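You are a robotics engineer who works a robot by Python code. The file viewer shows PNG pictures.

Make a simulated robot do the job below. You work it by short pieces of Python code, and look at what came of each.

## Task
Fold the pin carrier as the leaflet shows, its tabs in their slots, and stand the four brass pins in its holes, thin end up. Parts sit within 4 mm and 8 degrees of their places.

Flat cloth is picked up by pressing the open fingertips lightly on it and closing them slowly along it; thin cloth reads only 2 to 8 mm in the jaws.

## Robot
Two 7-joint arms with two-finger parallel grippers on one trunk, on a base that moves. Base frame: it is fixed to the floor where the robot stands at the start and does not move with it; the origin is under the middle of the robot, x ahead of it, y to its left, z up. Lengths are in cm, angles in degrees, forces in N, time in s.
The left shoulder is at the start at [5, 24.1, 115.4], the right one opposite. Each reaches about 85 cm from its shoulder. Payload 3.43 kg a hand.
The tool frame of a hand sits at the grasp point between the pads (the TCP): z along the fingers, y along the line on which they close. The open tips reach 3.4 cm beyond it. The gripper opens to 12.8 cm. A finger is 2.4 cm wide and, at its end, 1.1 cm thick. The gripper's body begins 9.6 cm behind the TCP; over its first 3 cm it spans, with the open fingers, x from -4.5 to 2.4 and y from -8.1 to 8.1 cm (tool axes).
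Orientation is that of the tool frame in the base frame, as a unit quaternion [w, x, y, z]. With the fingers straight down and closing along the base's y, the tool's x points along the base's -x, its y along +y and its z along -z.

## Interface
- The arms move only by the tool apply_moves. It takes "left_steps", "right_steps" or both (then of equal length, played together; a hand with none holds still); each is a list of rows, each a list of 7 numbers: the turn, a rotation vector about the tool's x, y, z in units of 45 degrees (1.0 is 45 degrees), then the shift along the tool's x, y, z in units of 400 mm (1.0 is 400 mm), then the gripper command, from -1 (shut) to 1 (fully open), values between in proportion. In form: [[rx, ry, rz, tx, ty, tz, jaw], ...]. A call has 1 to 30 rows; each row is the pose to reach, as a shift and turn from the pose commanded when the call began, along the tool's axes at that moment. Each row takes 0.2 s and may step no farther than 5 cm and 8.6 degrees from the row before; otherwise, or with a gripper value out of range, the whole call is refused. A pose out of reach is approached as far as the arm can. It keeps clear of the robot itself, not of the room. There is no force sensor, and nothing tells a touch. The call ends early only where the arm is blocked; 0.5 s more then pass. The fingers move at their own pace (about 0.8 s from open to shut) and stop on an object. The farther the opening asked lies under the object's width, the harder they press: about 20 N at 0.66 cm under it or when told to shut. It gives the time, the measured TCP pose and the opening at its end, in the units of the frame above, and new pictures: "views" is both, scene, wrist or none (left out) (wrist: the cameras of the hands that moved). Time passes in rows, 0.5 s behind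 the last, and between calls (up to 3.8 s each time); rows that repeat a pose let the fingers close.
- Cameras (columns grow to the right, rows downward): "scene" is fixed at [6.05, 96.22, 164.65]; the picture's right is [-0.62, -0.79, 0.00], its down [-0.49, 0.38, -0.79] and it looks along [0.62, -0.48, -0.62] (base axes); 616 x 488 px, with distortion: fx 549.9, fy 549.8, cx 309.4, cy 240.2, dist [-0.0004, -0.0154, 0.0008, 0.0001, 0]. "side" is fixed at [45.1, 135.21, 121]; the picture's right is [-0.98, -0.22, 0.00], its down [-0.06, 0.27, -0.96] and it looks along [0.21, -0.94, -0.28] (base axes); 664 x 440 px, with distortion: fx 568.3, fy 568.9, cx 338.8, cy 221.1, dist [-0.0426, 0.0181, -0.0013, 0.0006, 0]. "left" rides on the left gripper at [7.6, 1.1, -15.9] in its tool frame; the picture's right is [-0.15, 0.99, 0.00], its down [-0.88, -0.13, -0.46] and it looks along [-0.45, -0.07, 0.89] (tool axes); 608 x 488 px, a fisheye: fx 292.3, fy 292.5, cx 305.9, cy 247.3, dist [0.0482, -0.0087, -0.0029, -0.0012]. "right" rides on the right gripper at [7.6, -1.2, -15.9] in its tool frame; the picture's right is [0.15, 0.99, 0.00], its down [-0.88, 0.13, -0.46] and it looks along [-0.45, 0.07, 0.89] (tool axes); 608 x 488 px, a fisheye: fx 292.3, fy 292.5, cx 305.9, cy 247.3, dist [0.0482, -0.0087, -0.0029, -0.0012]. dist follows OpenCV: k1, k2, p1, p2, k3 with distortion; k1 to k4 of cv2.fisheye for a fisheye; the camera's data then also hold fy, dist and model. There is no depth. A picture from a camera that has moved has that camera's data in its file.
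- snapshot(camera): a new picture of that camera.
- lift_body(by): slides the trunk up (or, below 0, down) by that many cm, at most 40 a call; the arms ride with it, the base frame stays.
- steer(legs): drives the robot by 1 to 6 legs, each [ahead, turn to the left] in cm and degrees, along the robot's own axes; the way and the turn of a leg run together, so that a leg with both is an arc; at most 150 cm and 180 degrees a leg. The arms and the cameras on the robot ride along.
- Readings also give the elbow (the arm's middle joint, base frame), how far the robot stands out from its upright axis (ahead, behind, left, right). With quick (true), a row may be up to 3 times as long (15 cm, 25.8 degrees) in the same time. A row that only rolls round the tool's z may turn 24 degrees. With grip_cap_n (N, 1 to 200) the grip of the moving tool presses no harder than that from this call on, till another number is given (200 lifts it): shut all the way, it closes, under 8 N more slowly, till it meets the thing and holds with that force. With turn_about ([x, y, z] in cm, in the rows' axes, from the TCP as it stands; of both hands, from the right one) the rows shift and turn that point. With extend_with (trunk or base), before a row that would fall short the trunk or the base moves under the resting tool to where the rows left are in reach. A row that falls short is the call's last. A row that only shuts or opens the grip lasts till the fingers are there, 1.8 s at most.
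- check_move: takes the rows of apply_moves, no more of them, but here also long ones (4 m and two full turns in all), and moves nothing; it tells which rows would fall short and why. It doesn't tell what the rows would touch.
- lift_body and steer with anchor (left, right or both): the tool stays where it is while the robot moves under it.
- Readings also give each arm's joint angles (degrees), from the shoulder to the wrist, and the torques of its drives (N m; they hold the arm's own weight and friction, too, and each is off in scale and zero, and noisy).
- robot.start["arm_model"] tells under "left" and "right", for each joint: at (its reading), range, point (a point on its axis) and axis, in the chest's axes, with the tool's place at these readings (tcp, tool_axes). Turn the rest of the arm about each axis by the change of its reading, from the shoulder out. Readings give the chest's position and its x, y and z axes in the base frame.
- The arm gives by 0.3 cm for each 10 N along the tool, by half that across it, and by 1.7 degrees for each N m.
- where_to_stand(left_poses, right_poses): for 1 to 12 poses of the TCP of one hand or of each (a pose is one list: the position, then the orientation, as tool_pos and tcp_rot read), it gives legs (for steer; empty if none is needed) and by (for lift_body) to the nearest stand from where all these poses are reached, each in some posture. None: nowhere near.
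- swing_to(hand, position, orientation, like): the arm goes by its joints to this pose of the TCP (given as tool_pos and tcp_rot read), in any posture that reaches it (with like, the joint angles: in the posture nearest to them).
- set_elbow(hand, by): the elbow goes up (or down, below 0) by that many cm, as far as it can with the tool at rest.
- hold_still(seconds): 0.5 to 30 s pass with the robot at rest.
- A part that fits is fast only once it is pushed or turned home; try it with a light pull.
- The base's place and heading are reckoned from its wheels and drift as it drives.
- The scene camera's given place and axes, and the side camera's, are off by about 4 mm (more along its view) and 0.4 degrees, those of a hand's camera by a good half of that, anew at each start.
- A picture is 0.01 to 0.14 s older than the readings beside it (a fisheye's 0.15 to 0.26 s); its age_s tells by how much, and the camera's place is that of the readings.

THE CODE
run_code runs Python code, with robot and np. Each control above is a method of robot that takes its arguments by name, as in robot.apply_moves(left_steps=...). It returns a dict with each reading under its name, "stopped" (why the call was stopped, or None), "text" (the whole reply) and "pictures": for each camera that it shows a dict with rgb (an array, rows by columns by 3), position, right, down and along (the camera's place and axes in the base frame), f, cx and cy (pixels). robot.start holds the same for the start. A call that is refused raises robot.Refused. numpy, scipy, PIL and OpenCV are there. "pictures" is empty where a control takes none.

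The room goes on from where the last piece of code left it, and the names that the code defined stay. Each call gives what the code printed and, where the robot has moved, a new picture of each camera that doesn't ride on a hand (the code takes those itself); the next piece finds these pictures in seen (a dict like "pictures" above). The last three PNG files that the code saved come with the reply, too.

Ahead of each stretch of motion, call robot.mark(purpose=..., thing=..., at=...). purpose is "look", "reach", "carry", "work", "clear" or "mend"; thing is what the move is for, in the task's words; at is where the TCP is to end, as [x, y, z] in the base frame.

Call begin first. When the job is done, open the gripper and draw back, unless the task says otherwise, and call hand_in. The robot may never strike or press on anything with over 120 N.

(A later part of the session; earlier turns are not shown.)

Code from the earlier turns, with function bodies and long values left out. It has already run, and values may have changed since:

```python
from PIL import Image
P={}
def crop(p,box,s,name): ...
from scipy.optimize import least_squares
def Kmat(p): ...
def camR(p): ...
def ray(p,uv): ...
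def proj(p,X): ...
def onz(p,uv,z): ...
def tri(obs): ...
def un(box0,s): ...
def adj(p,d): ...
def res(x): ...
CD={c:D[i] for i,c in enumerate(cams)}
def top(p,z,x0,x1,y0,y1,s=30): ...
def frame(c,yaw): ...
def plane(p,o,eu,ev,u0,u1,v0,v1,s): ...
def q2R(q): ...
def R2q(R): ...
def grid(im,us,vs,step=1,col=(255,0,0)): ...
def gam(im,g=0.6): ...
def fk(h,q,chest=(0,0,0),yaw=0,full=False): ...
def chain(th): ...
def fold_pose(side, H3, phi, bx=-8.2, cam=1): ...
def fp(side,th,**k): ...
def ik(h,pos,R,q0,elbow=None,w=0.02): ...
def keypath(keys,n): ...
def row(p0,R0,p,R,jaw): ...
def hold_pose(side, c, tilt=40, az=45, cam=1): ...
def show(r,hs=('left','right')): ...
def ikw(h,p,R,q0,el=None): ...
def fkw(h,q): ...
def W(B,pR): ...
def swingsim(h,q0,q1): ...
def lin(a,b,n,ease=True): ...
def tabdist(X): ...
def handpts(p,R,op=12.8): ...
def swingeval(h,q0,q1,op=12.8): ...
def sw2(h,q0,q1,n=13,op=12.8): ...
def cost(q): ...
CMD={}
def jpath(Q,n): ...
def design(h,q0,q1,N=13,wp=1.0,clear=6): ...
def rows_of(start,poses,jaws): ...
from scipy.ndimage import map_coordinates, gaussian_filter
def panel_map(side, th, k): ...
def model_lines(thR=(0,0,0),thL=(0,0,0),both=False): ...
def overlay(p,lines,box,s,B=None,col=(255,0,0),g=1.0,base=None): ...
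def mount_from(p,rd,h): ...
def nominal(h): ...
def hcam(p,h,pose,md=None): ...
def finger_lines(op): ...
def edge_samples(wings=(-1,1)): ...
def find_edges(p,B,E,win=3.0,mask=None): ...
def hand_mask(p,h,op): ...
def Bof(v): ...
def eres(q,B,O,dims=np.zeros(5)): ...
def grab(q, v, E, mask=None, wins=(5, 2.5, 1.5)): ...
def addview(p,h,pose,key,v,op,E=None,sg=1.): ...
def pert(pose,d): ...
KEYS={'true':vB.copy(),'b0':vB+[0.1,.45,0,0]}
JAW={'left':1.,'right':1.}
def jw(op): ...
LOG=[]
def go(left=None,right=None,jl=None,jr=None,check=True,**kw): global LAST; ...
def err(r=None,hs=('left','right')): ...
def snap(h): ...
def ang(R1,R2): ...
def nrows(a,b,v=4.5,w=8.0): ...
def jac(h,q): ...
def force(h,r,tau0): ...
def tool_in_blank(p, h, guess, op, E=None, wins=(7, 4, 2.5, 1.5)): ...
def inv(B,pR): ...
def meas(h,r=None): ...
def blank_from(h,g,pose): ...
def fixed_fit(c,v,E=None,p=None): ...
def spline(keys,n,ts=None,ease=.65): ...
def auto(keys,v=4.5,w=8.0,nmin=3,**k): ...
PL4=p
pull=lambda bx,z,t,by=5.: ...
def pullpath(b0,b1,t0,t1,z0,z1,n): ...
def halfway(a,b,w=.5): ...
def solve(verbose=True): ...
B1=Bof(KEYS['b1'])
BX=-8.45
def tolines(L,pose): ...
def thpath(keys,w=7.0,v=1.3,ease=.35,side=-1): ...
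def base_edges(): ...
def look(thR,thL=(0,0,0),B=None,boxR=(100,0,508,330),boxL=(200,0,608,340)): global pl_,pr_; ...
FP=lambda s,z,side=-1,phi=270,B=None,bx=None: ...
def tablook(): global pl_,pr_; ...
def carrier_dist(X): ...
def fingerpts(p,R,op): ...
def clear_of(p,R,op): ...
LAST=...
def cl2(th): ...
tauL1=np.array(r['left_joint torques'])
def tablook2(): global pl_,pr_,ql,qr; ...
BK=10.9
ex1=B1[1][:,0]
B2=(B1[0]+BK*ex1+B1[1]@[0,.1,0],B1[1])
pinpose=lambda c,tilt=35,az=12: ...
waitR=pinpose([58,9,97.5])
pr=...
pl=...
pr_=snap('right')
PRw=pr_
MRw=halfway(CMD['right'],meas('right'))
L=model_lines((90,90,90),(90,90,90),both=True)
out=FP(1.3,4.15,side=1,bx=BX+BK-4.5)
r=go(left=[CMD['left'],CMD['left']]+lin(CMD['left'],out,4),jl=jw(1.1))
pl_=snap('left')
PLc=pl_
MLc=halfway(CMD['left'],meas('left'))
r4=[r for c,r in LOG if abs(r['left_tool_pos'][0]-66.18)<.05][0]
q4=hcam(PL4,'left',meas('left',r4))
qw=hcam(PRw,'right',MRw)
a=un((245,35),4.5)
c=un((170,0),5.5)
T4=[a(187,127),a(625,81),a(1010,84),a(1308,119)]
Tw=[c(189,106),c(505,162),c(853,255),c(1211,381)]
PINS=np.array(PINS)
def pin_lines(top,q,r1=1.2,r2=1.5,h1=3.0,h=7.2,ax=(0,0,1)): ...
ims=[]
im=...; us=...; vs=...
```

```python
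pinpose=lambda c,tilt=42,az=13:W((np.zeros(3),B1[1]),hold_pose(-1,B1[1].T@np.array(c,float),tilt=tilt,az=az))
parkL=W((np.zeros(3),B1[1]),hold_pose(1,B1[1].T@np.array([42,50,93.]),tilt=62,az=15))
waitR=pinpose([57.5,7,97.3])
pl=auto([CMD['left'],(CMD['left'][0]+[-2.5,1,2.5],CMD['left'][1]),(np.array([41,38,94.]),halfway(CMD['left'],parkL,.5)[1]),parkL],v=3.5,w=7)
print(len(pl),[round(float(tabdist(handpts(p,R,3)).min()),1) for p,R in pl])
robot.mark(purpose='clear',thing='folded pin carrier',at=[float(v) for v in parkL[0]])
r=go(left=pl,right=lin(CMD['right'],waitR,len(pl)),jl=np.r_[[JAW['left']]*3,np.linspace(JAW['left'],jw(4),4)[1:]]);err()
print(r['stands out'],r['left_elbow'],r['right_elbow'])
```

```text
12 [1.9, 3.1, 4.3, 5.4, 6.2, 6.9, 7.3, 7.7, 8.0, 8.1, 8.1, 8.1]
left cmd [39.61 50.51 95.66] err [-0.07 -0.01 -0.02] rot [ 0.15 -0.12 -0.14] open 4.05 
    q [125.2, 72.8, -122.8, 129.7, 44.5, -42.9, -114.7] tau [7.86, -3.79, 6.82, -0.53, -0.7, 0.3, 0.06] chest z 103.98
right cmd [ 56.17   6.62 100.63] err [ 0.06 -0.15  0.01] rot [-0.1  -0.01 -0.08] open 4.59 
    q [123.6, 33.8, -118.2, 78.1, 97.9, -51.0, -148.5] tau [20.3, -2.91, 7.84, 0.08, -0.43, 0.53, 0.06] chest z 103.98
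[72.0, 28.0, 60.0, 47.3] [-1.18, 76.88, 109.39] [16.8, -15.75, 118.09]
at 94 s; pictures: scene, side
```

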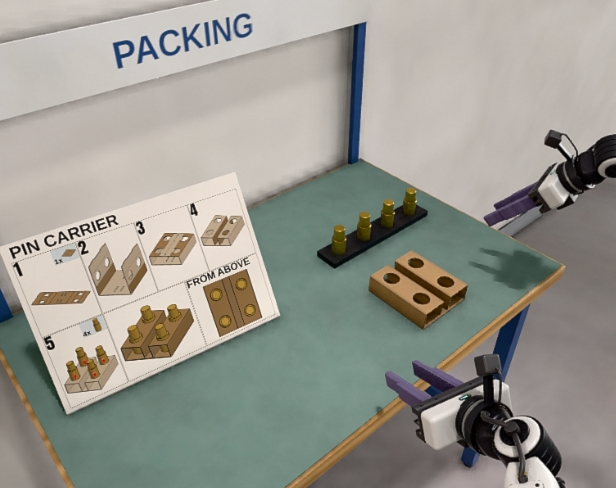

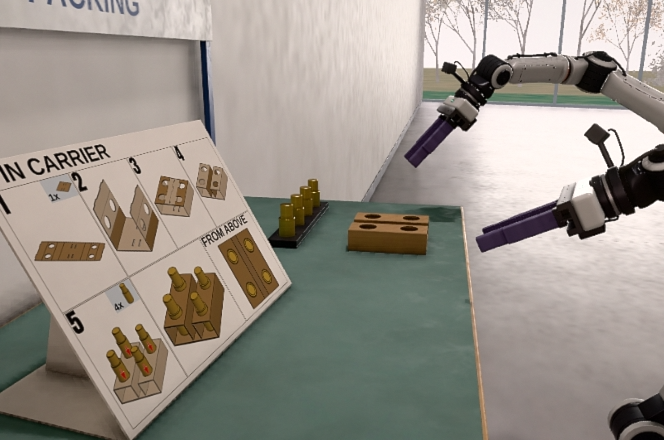

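```python
b0=np.array(LAST['robot x, y, heading'])
robot.mark(purpose='reach',thing='first brass pin',at=[float(v) for v in CMD['right'][0]+21*ex1])
r=robot.steer(legs=[[21,0]]);show(r);LAST=r
b1=np.array(r['robot x, y, heading']);Rd=frame([0,0,0],b1[2]-b0[2])[1]
for h in CMD: CMD[h]=(np.r_[b1[:2],0]+Rd@(CMD[h][0]-np.r_[b0[:2],0]),Rd@CMD[h][1])
err()
CH=np.array(r['chest position']);CY=b1[2];RC=frame([0,0,0],CY)[1]
PRd=snap('right');PLd=snap('left');MRd=halfway(CMD['right'],meas('right'));MLd=halfway(CMD['left'],meas('left'))
PINS[:,2]=92.65
qr=hcam(PRd,'right',MRd);ql=hcam(PLd,'left',MLd)
L=tolines(model_lines((90,90,90),(90,90,90)),B2)
Image.fromarray(overlay(qr,L+sum([pin_lines(t,qr,1.22,1.58,2.8) for t in PINS],[]),(0,60,608,440),2.3)).save('a.png')
Image.fromarray(overlay(ql,L+sum([pin_lines(t,ql,1.22,1.58,2.8) for t in PINS],[]),(200,60,608,400),3)).save('b.png')
```

```text
t 96.2 stopped None base [8.4, 24.2, 2.9] chest [8.66, 23.96, 103.95]
  left [60.9, 51.63, 95.71] [0.052, 0.852, -0.09, 0.512] open 4.05 q [125.2, 72.7, -122.8, 129.7, 44.3, -43.1, -114.5] tau [7.09, -3.12, 6.42, -0.59, -0.82, 0.41, 0.08] el [20.12, 78.05, 109.3]
  right [77.53, 7.83, 100.47] [-0.05, 0.925, 0.132, 0.354] open 4.59 q [123.6, 33.9, -118.2, 78.2, 97.8, -51.0, -148.5] tau [20.84, -1.57, 7.78, -0.05, -0.48, 0.6, 0.05] el [38.15, -14.25, 117.65]
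left cmd [60.97 51.81 95.66] err [-0.07 -0.18  0.05] rot [ 0.2  -0.03  0.21] open 4.05 
    q [125.2, 72.7, -122.8, 129.7, 44.3, -43.1, -114.5] tau [7.09, -3.12, 6.42, -0.59, -0.82, 0.41, 0.08] chest z 103.95
right cmd [ 77.37   7.87 100.63] err [ 0.16 -0.04 -0.16] rot [-0.09  0.1   0.37] open 4.59 
    q [123.6, 33.9, -118.2, 78.2, 97.8, -51.0, -148.5] tau [20.84, -1.57, 7.78, -0.05, -0.48, 0.6, 0.05] chest z 103.95
at 96 s; pictures: scene, side, a.png, b.png
```

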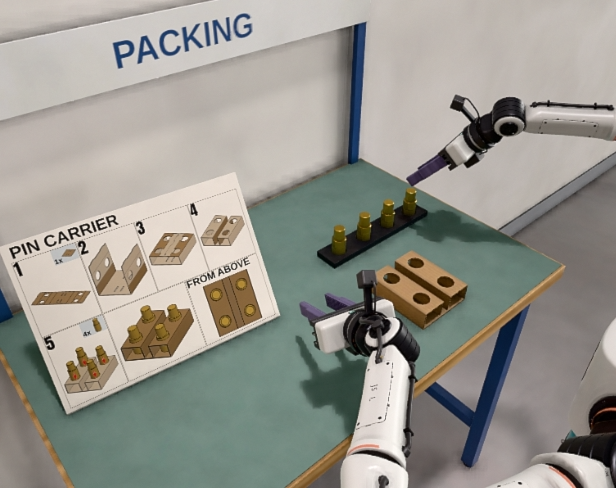

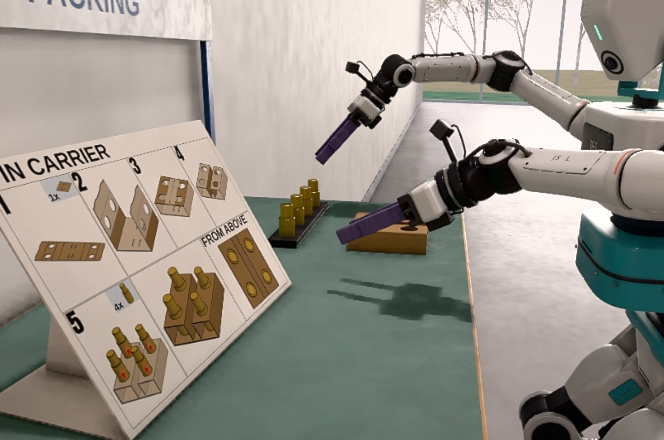

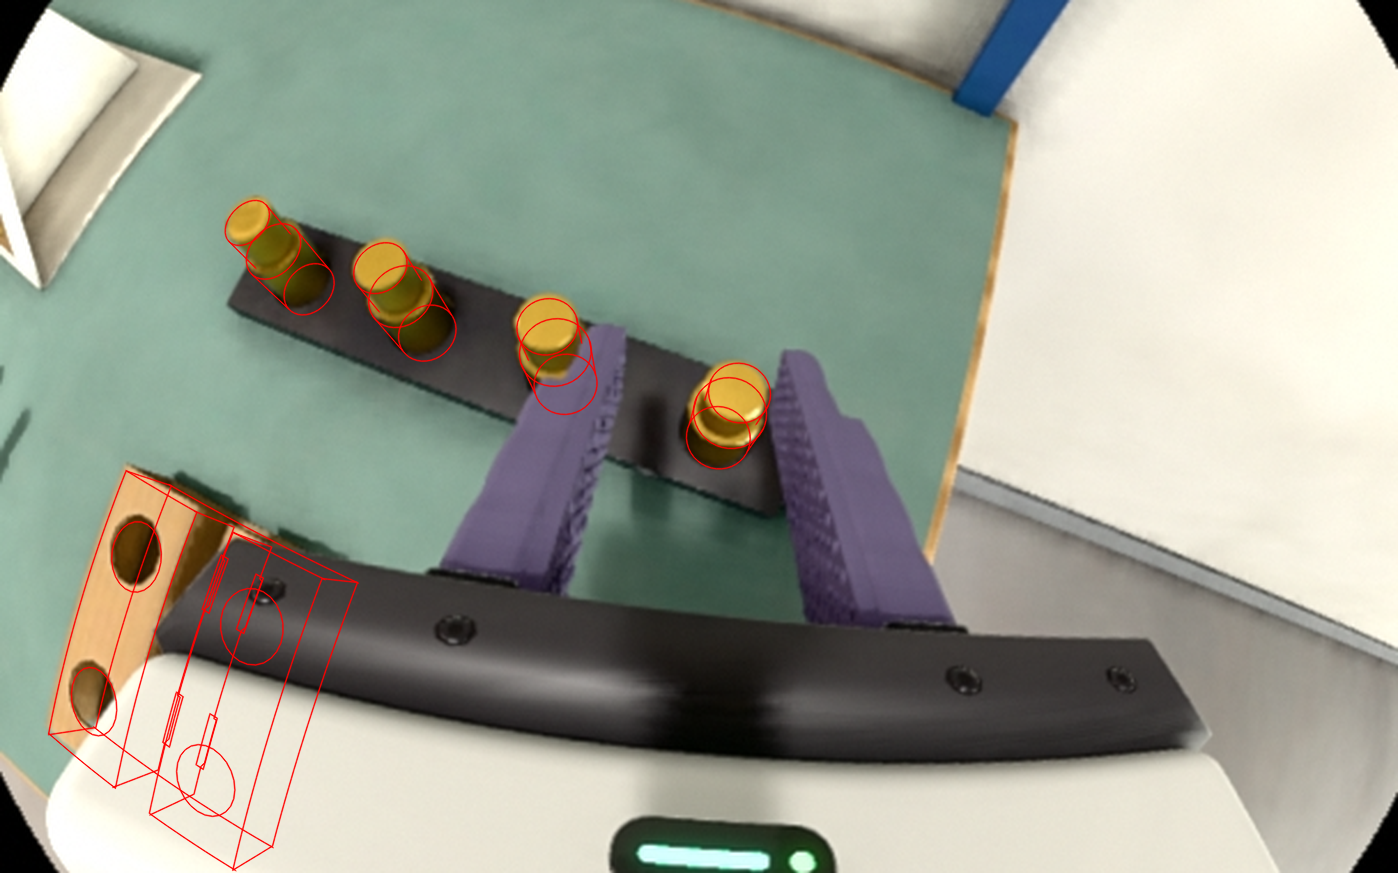

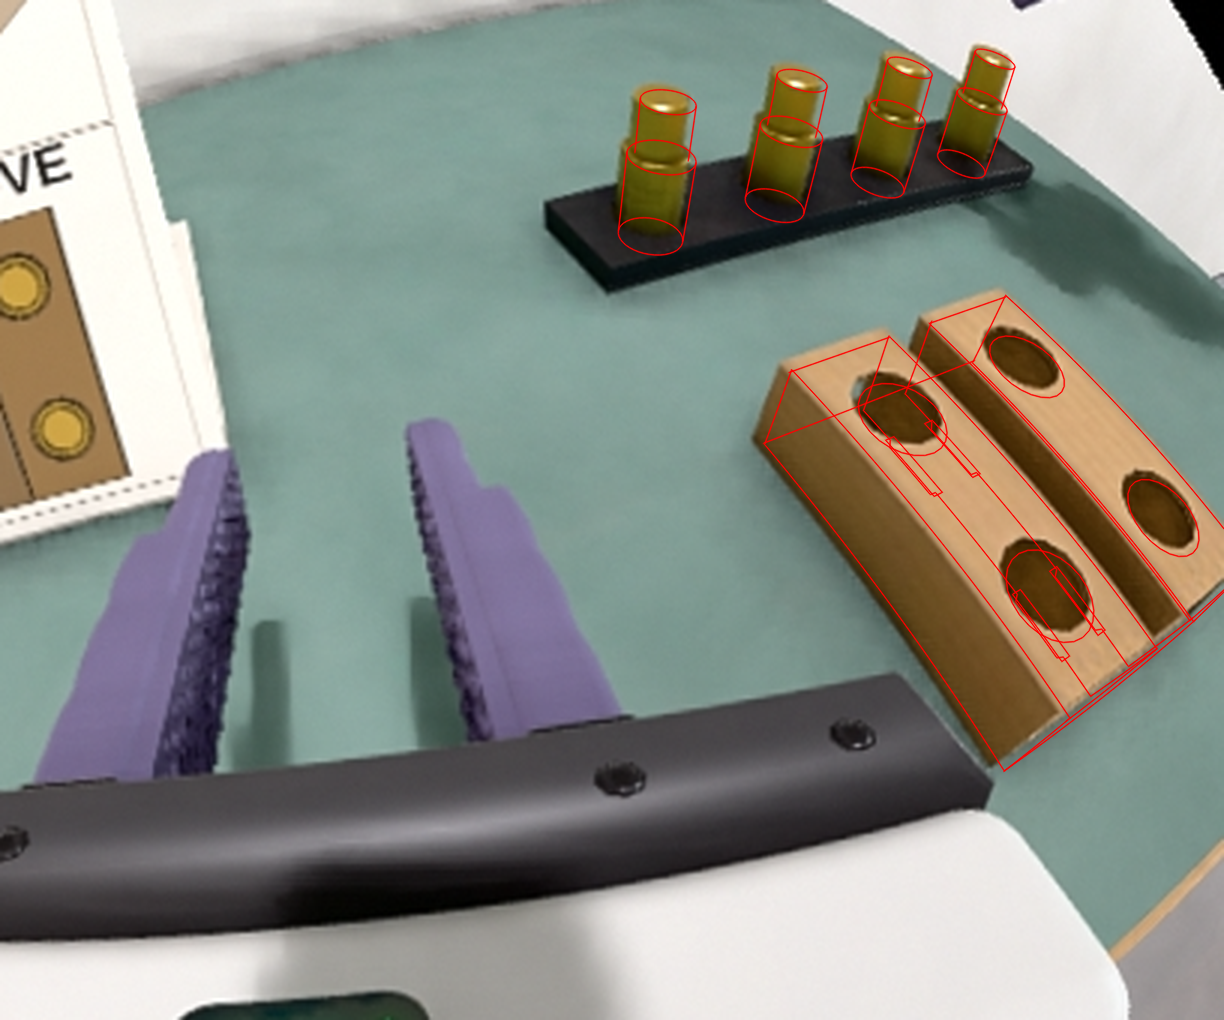

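```python
CMD['right']=MRd;CMD['left']=MLd
def top_edges(skip=()):
    E=[]
    for side in(-1,1):
        for bx in(-4,4):
            if (bx,side) in skip: continue
            for a in np.arange(0,6.28,np.pi/12): E.append((bx+1.70*np.cos(a),side*3.88+1.70*np.sin(a),-np.cos(a),-np.sin(a),3))
        for bx in(-7.5,7.5):
            for y in np.arange(1.8,6.1,.7):E.append((bx,side*y,np.sign(bx),0,0))
    return np.array(E)
UP=np.array([0,0,4.0])
def fit_carrier(q,v,mask,skip=(),free_z=False,wins=(5,3,1.8)):
    v=np.array(v,float);E=top_edges(skip)
    mk=lambda d:frame(v[:3]+UP+[d[0],d[1],d[3] if free_z else 0],v[3]+d[2])
    d=np.zeros(4)
    for w in wins:
        O=find_edges(q,mk(d),E,w,mask)
        d=least_squares(lambda d:np.r_[eres(q,mk(d),O),d*[.1,.1,.1,1]],d,loss='cauchy',f_scale=.5).x
    e=eres(q,mk(d),O)
    return v+[d[0],d[1],d[3] if free_z else 0,d[2]],len(O),round(float(np.median(np.abs(e))),2)
R1,R2p,H1p=1.22,1.58,2.8
def pin_contour(top,q,ax=(0,0,1),h=7.3,parts=('top','thin','thick'),lo=6.0):
    ax=np.array(ax,float);ax/=np.linalg.norm(ax);w=top-q['position'];e1=np.cross(ax,w);e1/=np.linalg.norm(e1);e2=np.cross(ax,e1)
    if e2@w<0:e2=-e2
    dist=e2@w;S_=[]
    def sil(r,ds):
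        k=min(r/dist,.95)
        for s in(-1,1):
            n=s*np.sqrt(1-k*k)*e1-k*e2
            for d in ds:S_.append(np.r_[top-d*ax+r*n,n,ax])
    if 'top' in parts:
        for a in np.radians(np.arange(-10,191,12)):
            n=np.cos(a)*e1+np.sin(a)*e2;S_.append(np.r_[top-.03*ax+(R1-.02)*n,n,np.cross(ax,n)])
    if 'thin' in parts: sil(R1,np.arange(.4,1.7,.3))
    if 'thick' in parts: sil(R2p,np.arange(3.1,lo,.35))
    if 'bottom' in parts:
        for a in np.radians(np.arange(200,341,10)):
            n=np.cos(a)*e1+np.sin(a)*e2;S_.append(np.r_[top-(h-.03)*ax+(R2p-.02)*n,n,np.cross(ax,n)])
    return np.array(S_)
def contour_obs(q,S_,win,mask=None,thr=9):
    img=np.asarray(q['rgb']).astype(float);uv=proj(q,S_[:,:3]);t=proj(q,S_[:,:3]+.05*S_[:,6:9])-uv;t/=np.linalg.norm(t,axis=1)[:,None]
    n=np.c_[-t[:,1],t[:,0]];s=np.arange(-win-1,win+1.01,.1);out=[]
    for i in range(len(uv)):
        if not(5<uv[i,0]<img.shape[1]-5 and 5<uv[i,1]<img.shape[0]-5) or(mask is not None and mask[int(uv[i,1]),int(uv[i,0])]):continue
        pr=np.array([np.mean([map_coordinates(img[...,c],(uv[i]+s[:,None]*n[i]+k*t[i]).T[::-1],order=1) for k in(-.7,0,.7)],0) for c in range(3)])
        d=np.linalg.norm(np.gradient(gaussian_filter(pr,(0,5)),s,axis=1),axis=0);d[:10]=0;d[-10:]=0;k=np.argmax(d)
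        if d[k]<thr or k<=10 or k>=len(s)-11:continue
        out.append(np.r_[i,uv[i]+s[k]*n[i],n[i]])
    return np.array(out).reshape(-1,5)
def fit_pin(views,top,tilt=False,zsig=.3,wins=(4,2.5,1.5),h=7.3):
    # views: list of (camera, mask, parts, lo)
    top=np.array(top,float);d=np.zeros(6)
    C=lambda q,parts,lo,d:pin_contour(top+d[:3],q,(d[3]/7,d[4]/7,1),h+d[5],parts,lo)
    for w in wins:
        Os=[contour_obs(q,C(q,parts,lo,d),w,m) for q,m,parts,lo in views]
        def r(d):
            out=[np.sum((proj(q,C(q,parts,lo,d)[O[:,0].astype(int),:3])-O[:,1:3])*O[:,3:5],1) for (q,m,parts,lo),O in zip(views,Os) if len(O)]
            return np.concatenate(out)
        o=least_squares(lambda d:np.r_[r(d),d*[.1,.1,.5/zsig,*([1,1] if tilt else [30,30]),1]],d,loss='cauchy',f_scale=.5);d=o.x
    return top+d[:3],np.array([d[3]/7,d[4]/7,1]),h+d[5],[len(O) for O in Os],round(float(np.median(np.abs(r(d)))),2)
mR=hand_mask(PRd,'right',4.6);mL=hand_mask(PLd,'left',4.0)
vC=np.r_[B2[0]+[.35,0,0],KEYS['b1'][3]]
print('carrier left cam',fit_carrier(ql,vC,mL),fit_carrier(ql,vC,mL,free_z=True));print('right cam',fit_carrier(qr,vC,mR))
print('before drive',fit_carrier(qw,vC-[.35,0,0,0],hand_mask(PRw,'right',4.6),free_z=True))
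PN=[]
for t in PINS:
    a=fit_pin([(qr,mR,('top','thin'),0),(ql,mL,('top','thin','thick'),5.5)],t+[.25,0,0]);b=fit_pin([(qr,mR,('top','thin'),0)],np.r_[a[0][:2],92.7],zsig=.01);PN.append(b[0]);print(a,b[0])
PN=np.array(PN)
Image.fromarray(overlay(qr,sum([pin_lines(t,qr,R1,R2p,H1p) for t in PN],[]),(85,130,355,290),5)).save('a.png')
```

```text
carrier left cam (array([60.23, 26.78, 85.08,  2.87]), 106, 0.2) (array([60.2 , 26.85, 85.14,  2.9 ]), 105, 0.19)
right cam (array([60.19, 26.64, 85.08,  3.37]), 6, 0.11)
before drive (array([59.86, 26.76, 85.08,  2.74]), 124, 0.29)
(array([80.47, 31.23, 92.81]), array([-0., -0.,  1.]), np.float64(7.3), [26, 41], 0.31) [80.39 31.09 92.7 ]
(array([80.81, 23.3 , 92.55]), array([0., 0., 1.]), np.float64(7.3), [25, 31], 0.17) [80.75 23.19 92.7 ]
(array([81.19, 15.34, 92.4 ]), array([0., 0., 1.]), np.float64(7.3), [19, 39], 0.17) [81.1  15.24 92.7 ]
(array([81.6 ,  7.31, 92.91]), array([0., 0., 1.]), np.float64(7.3), [9, 40], 0.13) [81.46  7.27 92.7 ]
at 96 s; pictures: a.png
```

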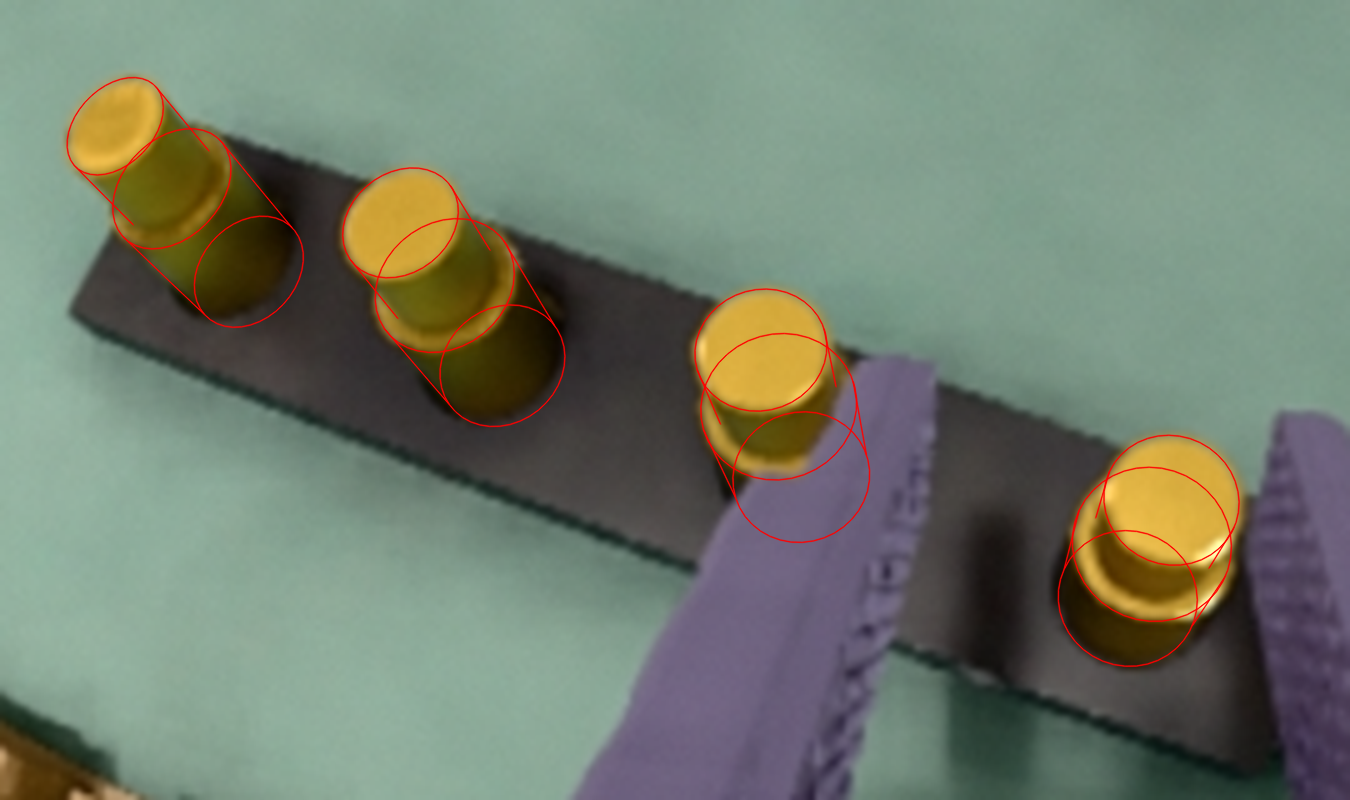

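```python
Rp=pinpose([0,0,0])[1];hd=np.r_[Rp[:2,2],0];hd/=np.linalg.norm(hd)
def corner(pose): return pose[0]+pose[1]@[-1.2,0,3.4]
ZG=90.3
def grasp_of(i): return pinpose(np.r_[PN[i][:2],ZG]-.1*hd)
g=grasp_of(3);via=(g[0]-1.0*hd+[0,0,3.6],g[1])
robot.mark(purpose='reach',thing='first brass pin',at=[float(v) for v in g[0]])
r=go(right=auto([CMD['right'],via,g],v=1.8));err(hs=['right'])
pr_=snap('right');M=halfway(CMD['right'],meas('right'));qr=hcam(pr_,'right',M)
f=fit_pin([(qr,hand_mask(pr_,'right',4.6)*0,('top',),0)],PN[3],zsig=.05);print(f,'in tool',M[1].T@(f[0]-M[0]))
Image.fromarray(overlay(qr,pin_lines(f[0],qr,R1,R2p,H1p),(220,170,400,330),6)).save('a.png')
```

```text
right cmd [80.03  6.86 93.63] err [ 0.06 -0.12  0.18] rot [-0.09  0.1   0.17] open 4.59 
    q [116.0, 33.1, -120.4, 75.1, 94.5, -43.6, -148.7] tau [23.0, -1.0, 7.57, 0.32, -0.42, 0.58, 0.02] chest z 103.83
(array([81.5 ,  7.16, 92.71]), array([-0.,  0.,  1.]), np.float64(7.3), [17], 0.2) in tool [0.43 0.06 1.74]
at 98 s; pictures: scene, side, a.png
```

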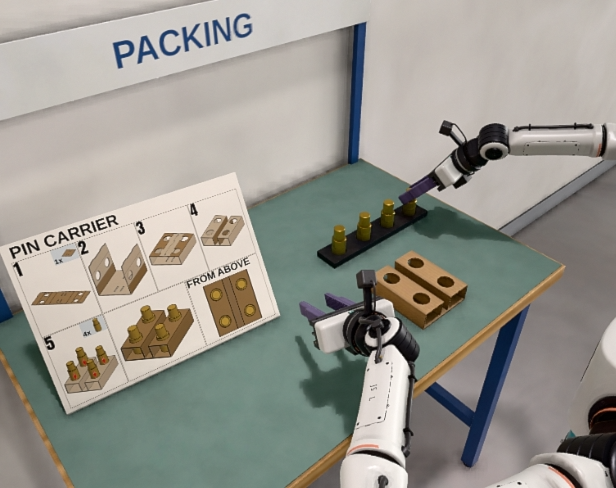

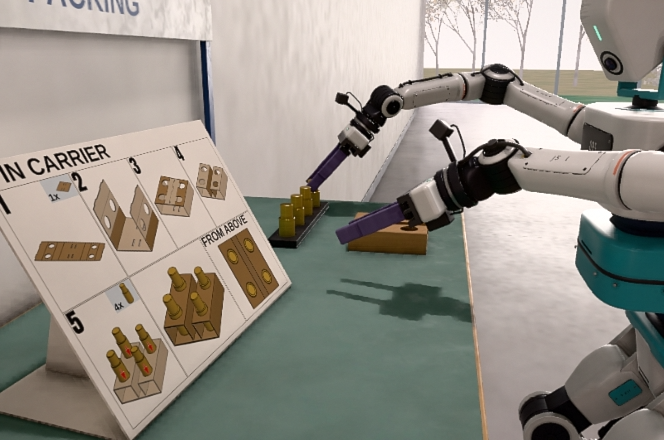

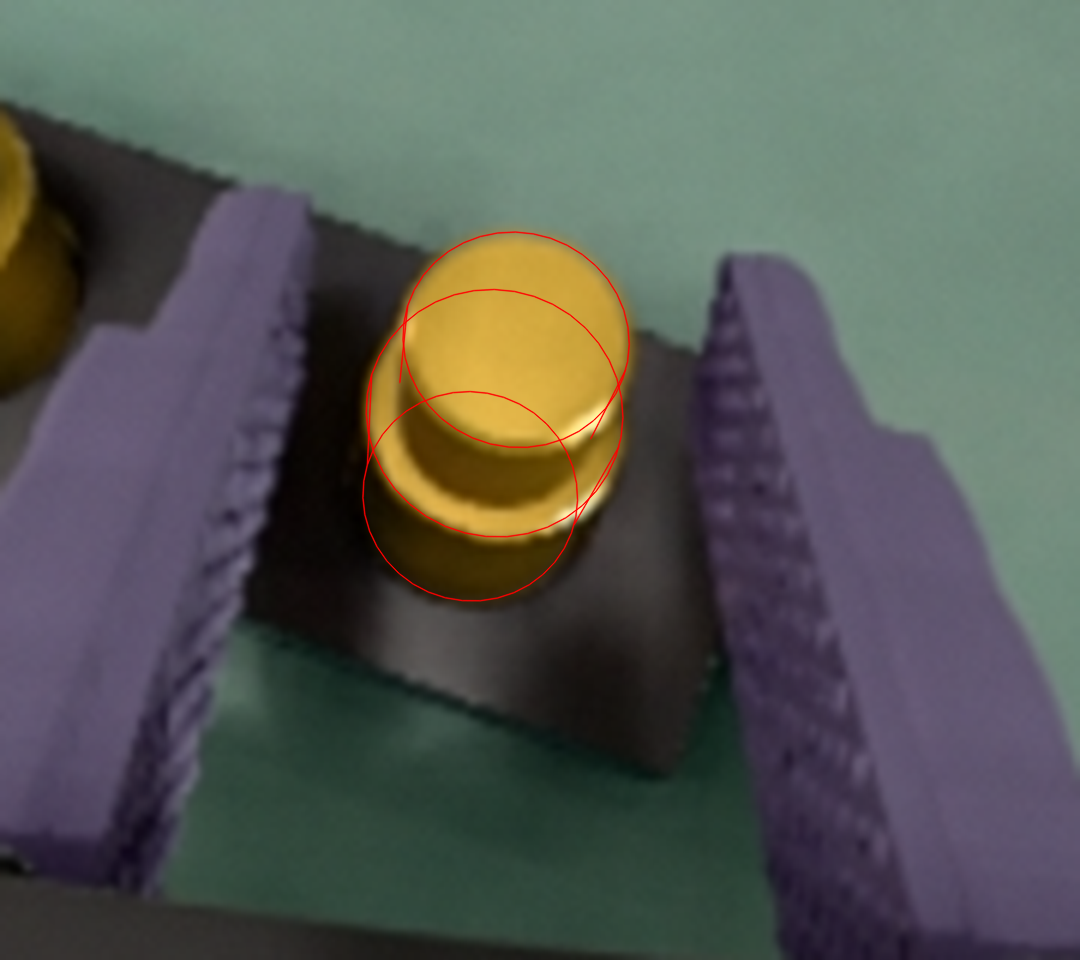

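```python
vC=np.array([60.2,26.76,85.08,2.9])
def hole(bx,side,v=None):
    B=Bof(vC if v is None else v);return B[0]+B[1]@[bx,side*3.88,4.11]
def pick_and_hover(i,hl,vias,dz=4.75):
    global OFF
    g=CMD['right'];OFF=g[0]-np.r_[PN[i][:2],92.7]
    at=lambda x,y,z:(np.array([x,y,92.7+z])+OFF,g[1])
    path=auto([g,(g[0]+[0,0,2.2],g[1])]+[at(*v) for v in vias]+[at(hl[0],hl[1],dz)],v=3.2,ease=.8)
    robot.mark(purpose='carry',thing='brass pin',at=[float(v) for v in path[-1][0]])
    r=go(right=[g],jr=-1);print('grip',r['right_opening']);assert 2.0<r['right_opening']<2.7
    print(len(path));r=go(right=path);err(hs=['right'])
PN[3][:2]=f[0][:2]
hl=hole(-4,-1)
pick_and_hover(3,hl,[(77,10,5.8),(60,20.5,5.9)])
def pinlook(hl,skip,h=7.3,bottom=True,lo=7.0):
    global qr,ql,pr_,pl_
    pr_=snap('right');pl_=snap('left');M=meas('right');qr=hcam(pr_,'right',M);ql=hcam(pl_,'left',MLd)
    top=M[0]-OFF
    for q,nm in((qr,'a.png'),(ql,'b.png')):
        c=proj(q,hl+[0,0,1.5]).astype(int);w=95 if q is qr else 65
        box=(int(c[0]-w),int(c[1]-w),int(c[0]+w),int(c[1]+w))
        L=pin_lines(top,q,R1,R2p,H1p,h)+tolines([l for l in model_lines((90,90,90),(90,90,90),both=True) if len(l)==25 and l[0,2]>4],Bof(vC))
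        Image.fromarray(np.hstack([overlay(q,[],box,375/w,g=.75),overlay(q,L,box,375/w,g=.75)])).save(nm)
    return top
top=pinlook(hl,())
```

```text
grip 2.43
15
right cmd [54.94 22.39 98.38] err [-0.05  0.02  0.03] rot [-0.22  0.09 -0.12] open 0.0 
    q [139.6, 24.3, -114.8, 122.0, 83.9, -59.4, -92.3] tau [14.02, 2.23, 5.66, -0.72, -0.9, 0.16, 0.04] chest z 103.82
at 103 s; pictures: scene, side, a.png, b.png
```

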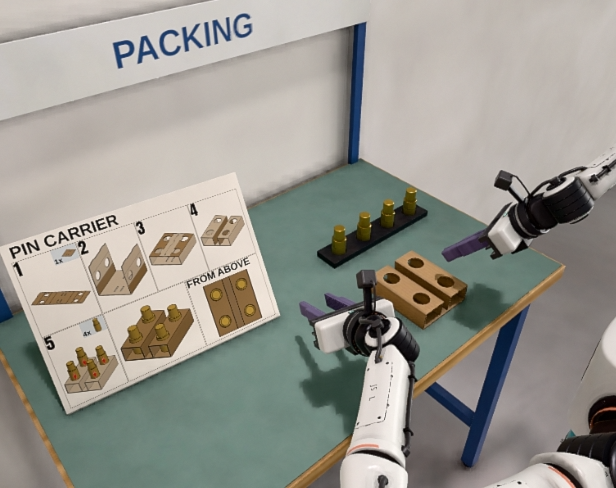

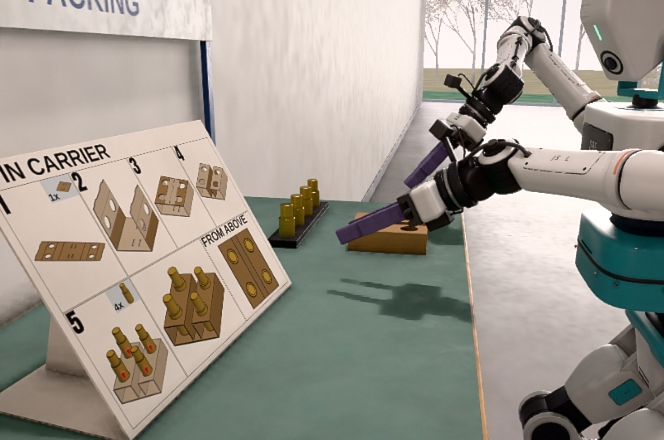

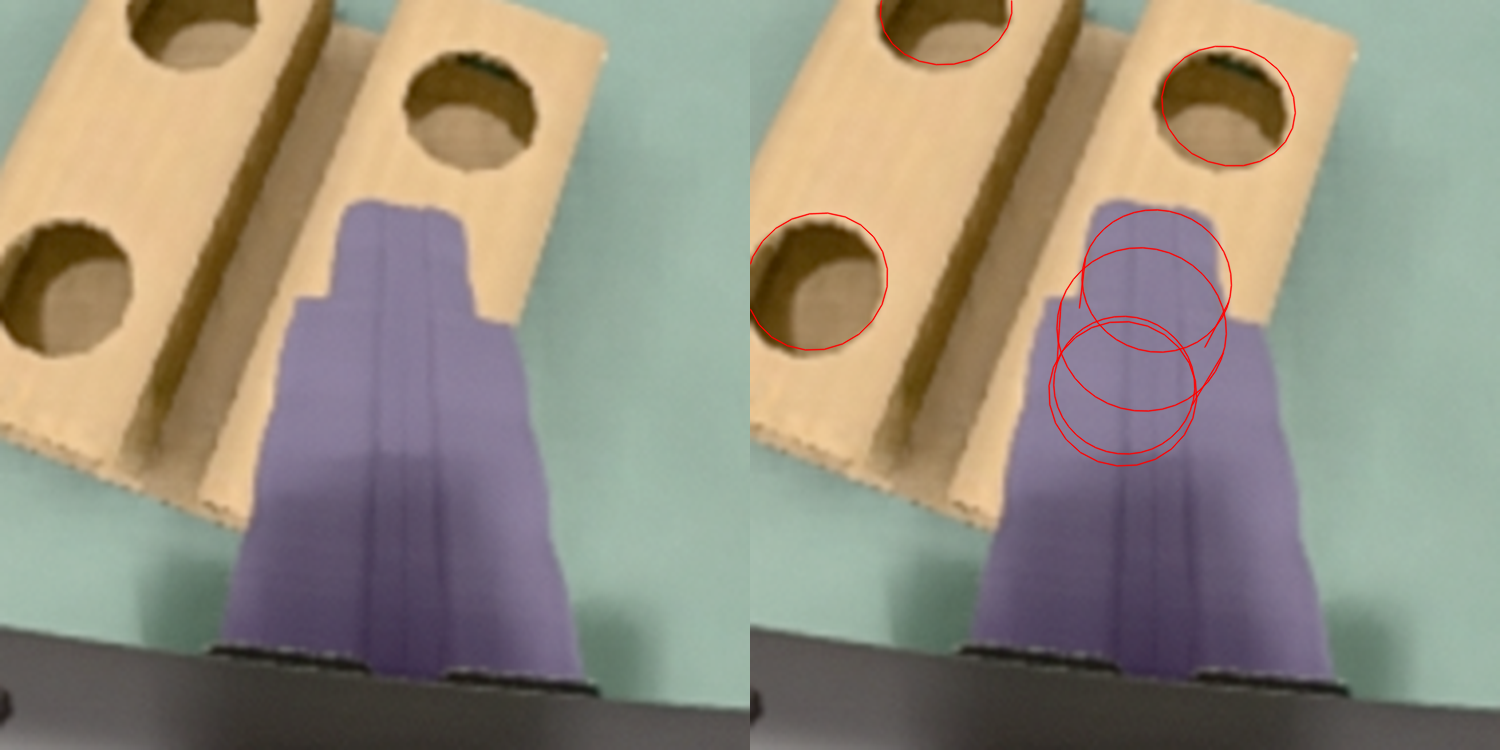

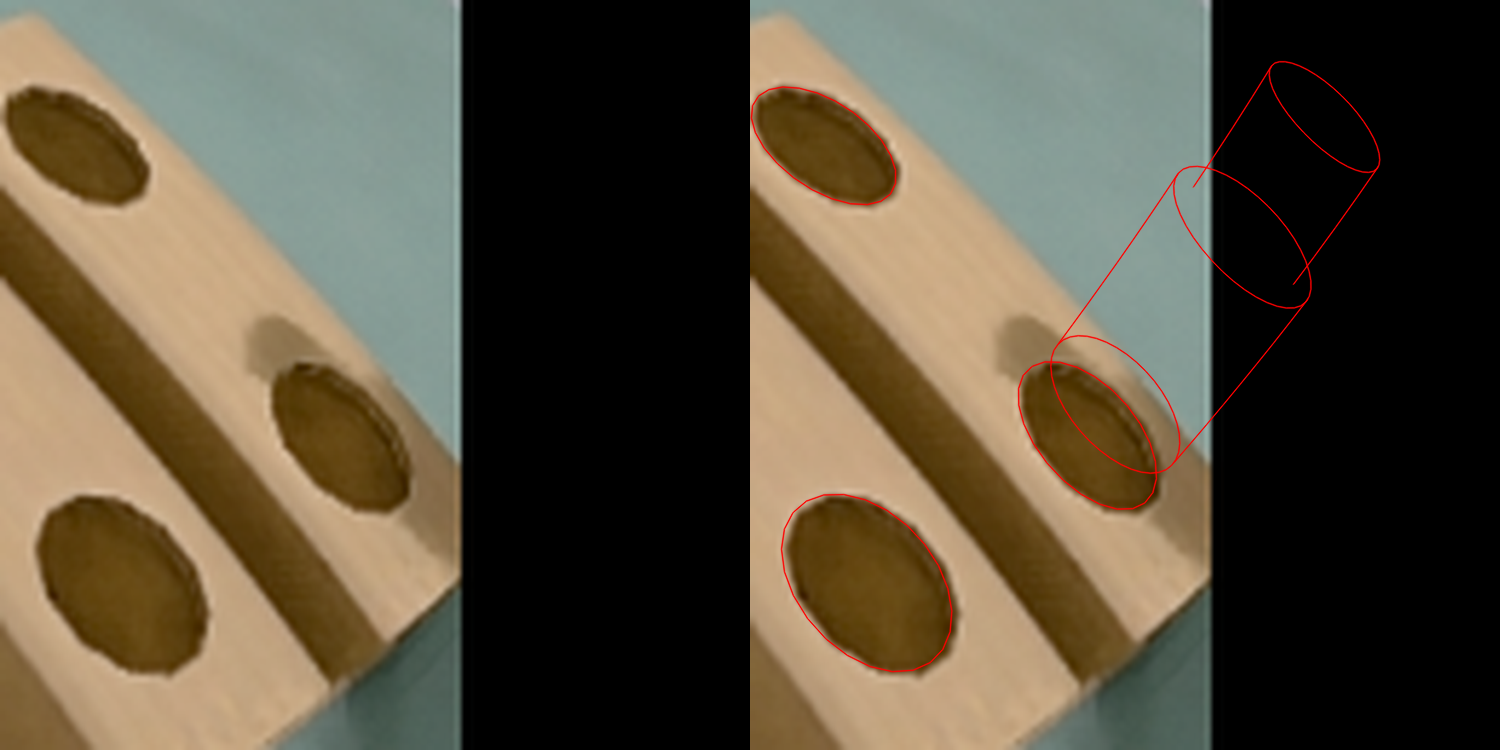

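```python
ps=snap('scene');pd=snap('side')
A=[overlay(P['scene'],[],(375,175,445,235),10,g=.8),overlay(ps,[],(375,175,445,235),10,g=.8)]
Image.fromarray(np.hstack(A)).save('a.png')
A=[overlay(PLd,[],(480,60,560,135),9,g=.8),overlay(pl_,[],(480,60,560,135),9,g=.8)]
Image.fromarray(np.hstack(A)).save('b.png')
Image.fromarray(overlay(qr,sum([pin_lines(t,qr,R1,R2p,H1p) for t in PN],[]),(200,0,608,200),3.5)).save('c.png')
for c,r in LOG[-3:]: print(r['clock'],r['right_opening'],r['right_tool_pos'],r['right_joint torques'],r['stopped'])
print(LOG[-1][1]['text'][:300]);print(LOG[-2][1]['text'][:200])
```

```text
98.2 4.59 [80.09, 6.74, 93.81] [23.0, -1.0, 7.57, 0.32, -0.42, 0.58, 0.02] None
99.2 2.43 [80.03, 6.74, 93.7] [22.49, -1.49, 7.75, 0.56, -0.41, 0.6, 0.16] None
102.7 0.0 [54.89, 22.41, 98.41] [14.02, 2.23, 5.66, -0.72, -0.9, 0.16, 0.04] None
clock: 102.7
left_tool_pos: [61.02, 51.76, 95.72]
left_tcp_rot: [0.052, 0.852, -0.09, 0.512]
left_opening: 4.05
left_joint angles: [125.2, 72.7, -122.8, 129.7, 44.4, -43.1, -114.5]
left_joint torques: [7.39, -3.41, 6.67, -0.78, -0.74, 0.39, 0.05]
left_elbow: [20.28, 77.93, 109.25]
right_tool_pos: [5
clock: 99.2
left_tool_pos: [61.03, 51.76, 95.72]
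left_tcp_rot: [0.052, 0.852, -0.09, 0.512]
left_opening: 4.05
left_joint angles: [125.3, 72.7, -122.8, 129.7, 44.6, -43.1, -114.7]
left_joint torques:
at 103 s; pictures: a.png, b.png, c.png
```

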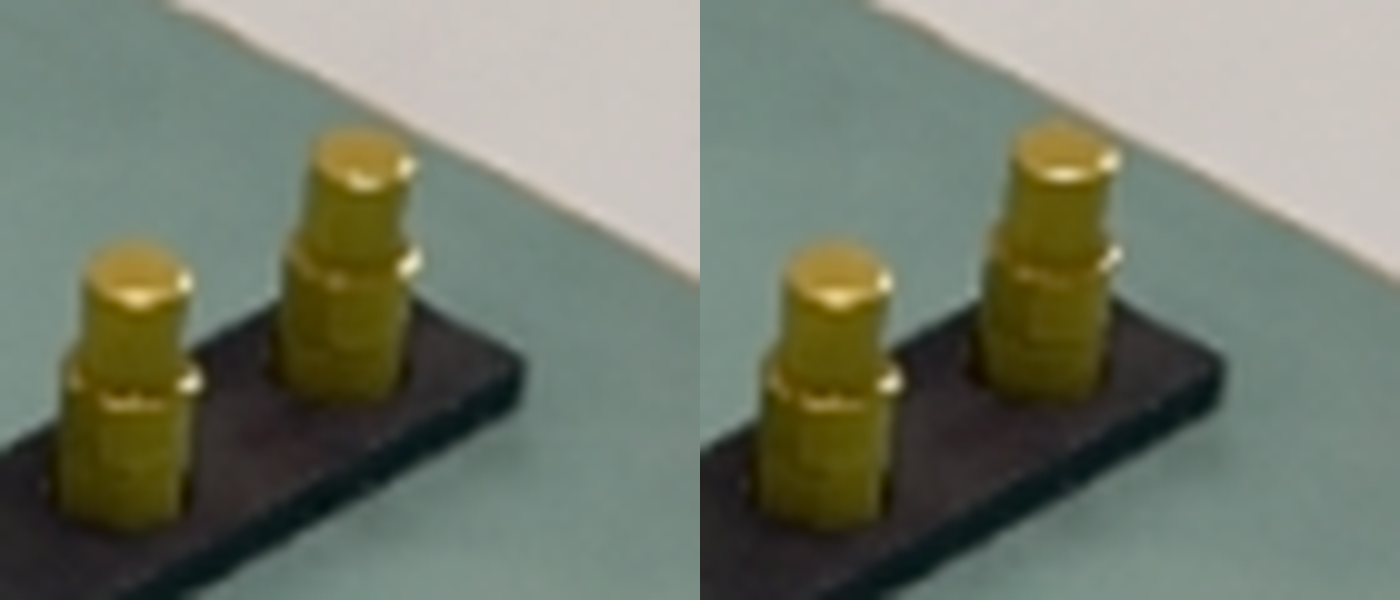

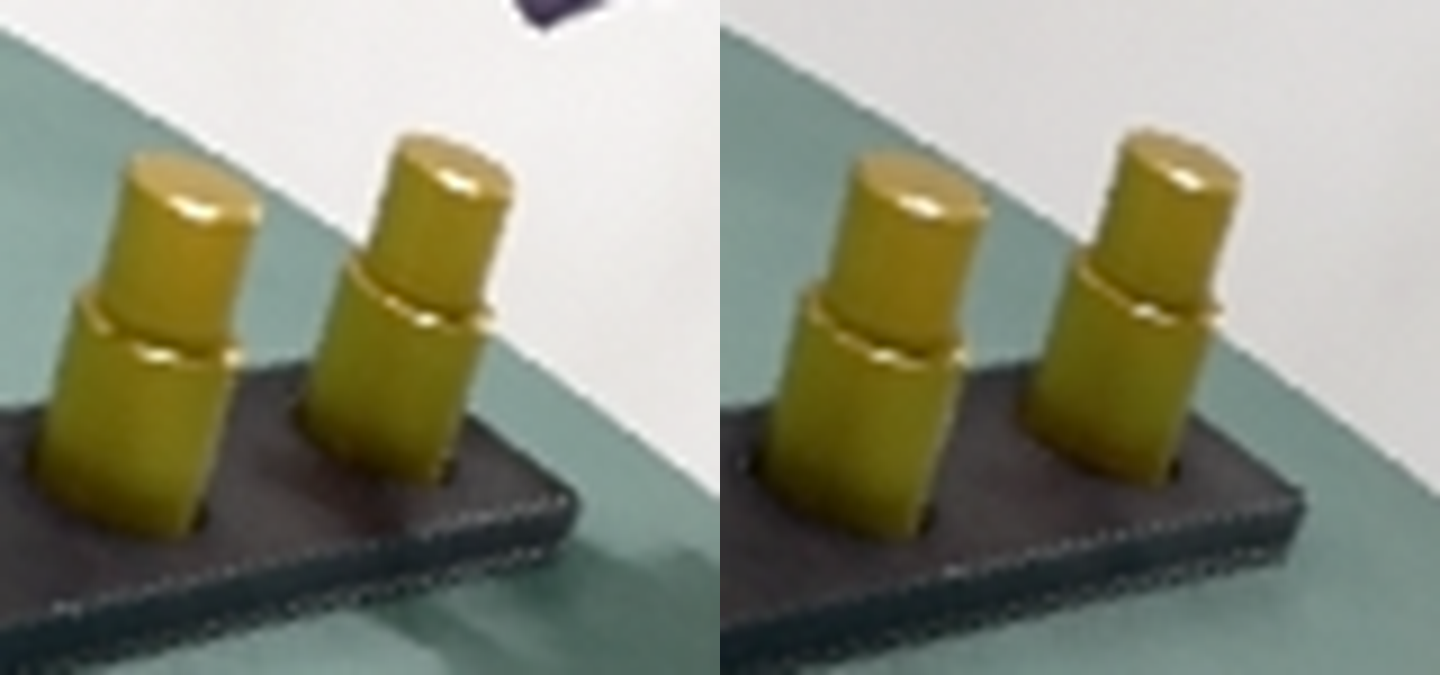

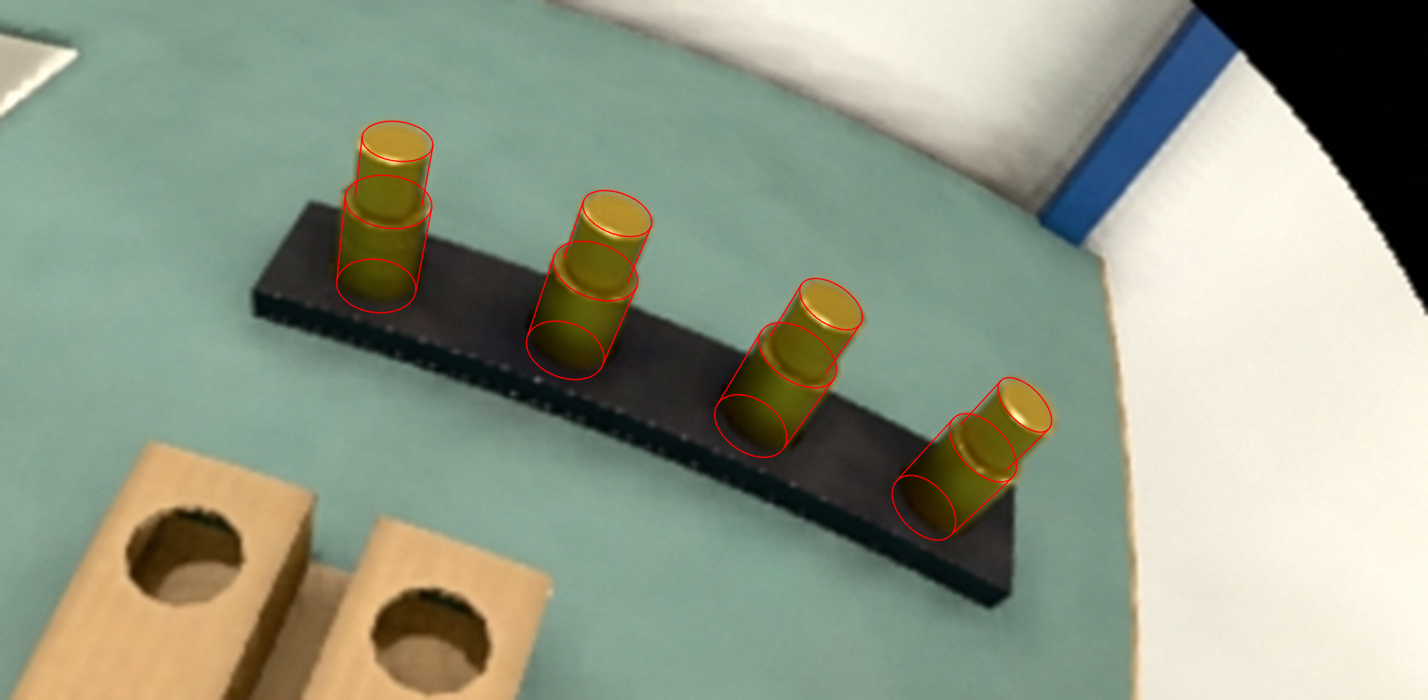

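```python
vR,n,e=fit_carrier(qr,vC,hand_mask(pr_,'right',0.));print(vR,n,e,fit_carrier(qr,vC,hand_mask(pr_,'right',0.),free_z=True))
print(fit_pin([(qr,None,('top','thin','thick'),5.5)],PN[3],zsig=.01))
ZG=90.12
def grasp_of(i): return pinpose(np.r_[PN[i][:2],ZG]+.1*hd)
PN[3][:2]=[81.52,7.12]
g=grasp_of(3);via=(g[0]-1.2*hd+[0,0,3.8],g[1])
robot.mark(purpose='mend',thing='first brass pin',at=[float(v) for v in g[0]])
path=auto([CMD['right'],(np.array([70,11,99.]),g[1]),via,g],v=3.6,ease=.85)
r=go(right=path,jr=np.linspace(-1,jw(4.6),5)[1:]);err(hs=['right'])
pr_=snap('right');M=halfway(CMD['right'],meas('right'));qr=hcam(pr_,'right',M)
f=fit_pin([(qr,None,('top',),0)],PN[3],zsig=.05);print(f,'in tool',M[1].T@(f[0]-M[0]))
pl_=snap('left')
Image.fromarray(np.hstack([overlay(qr,pin_lines(f[0],qr,R1,R2p,H1p),(230,180,390,330),5),overlay(pl_,[],(490,40,570,115),10,g=.8)])).save('a.png')
pd=snap('side');crop(gam(pd['rgb'],.8),(280,150,350,220),12,'b.png')
```

```text
[59.99 26.8  85.08  2.9 ] 93 0.28 (array([60.03, 26.83, 84.97,  2.99]), 93, 0.23)
(array([81.59,  6.96, 92.7 ]), array([0., 0., 1.]), np.float64(7.3), [40], 0.1)
right cmd [80.29  6.77 93.45] err [ 0.05 -0.02 -0.03] rot [-0.07  0.11 -0.18] open 4.58 
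    q [115.5, 33.0, -120.1, 74.2, 94.6, -43.6, -149.3] tau [22.11, -2.54, 7.52, 0.28, -0.52, 0.66, 0.16] chest z 103.81
(array([81.43,  7.12, 92.7 ]), array([-0.,  0.,  1.]), np.float64(7.3), [17], 0.18) in tool [ 0.39 -0.04  1.33]
at 106 s; pictures: scene, side, a.png, b.png
```

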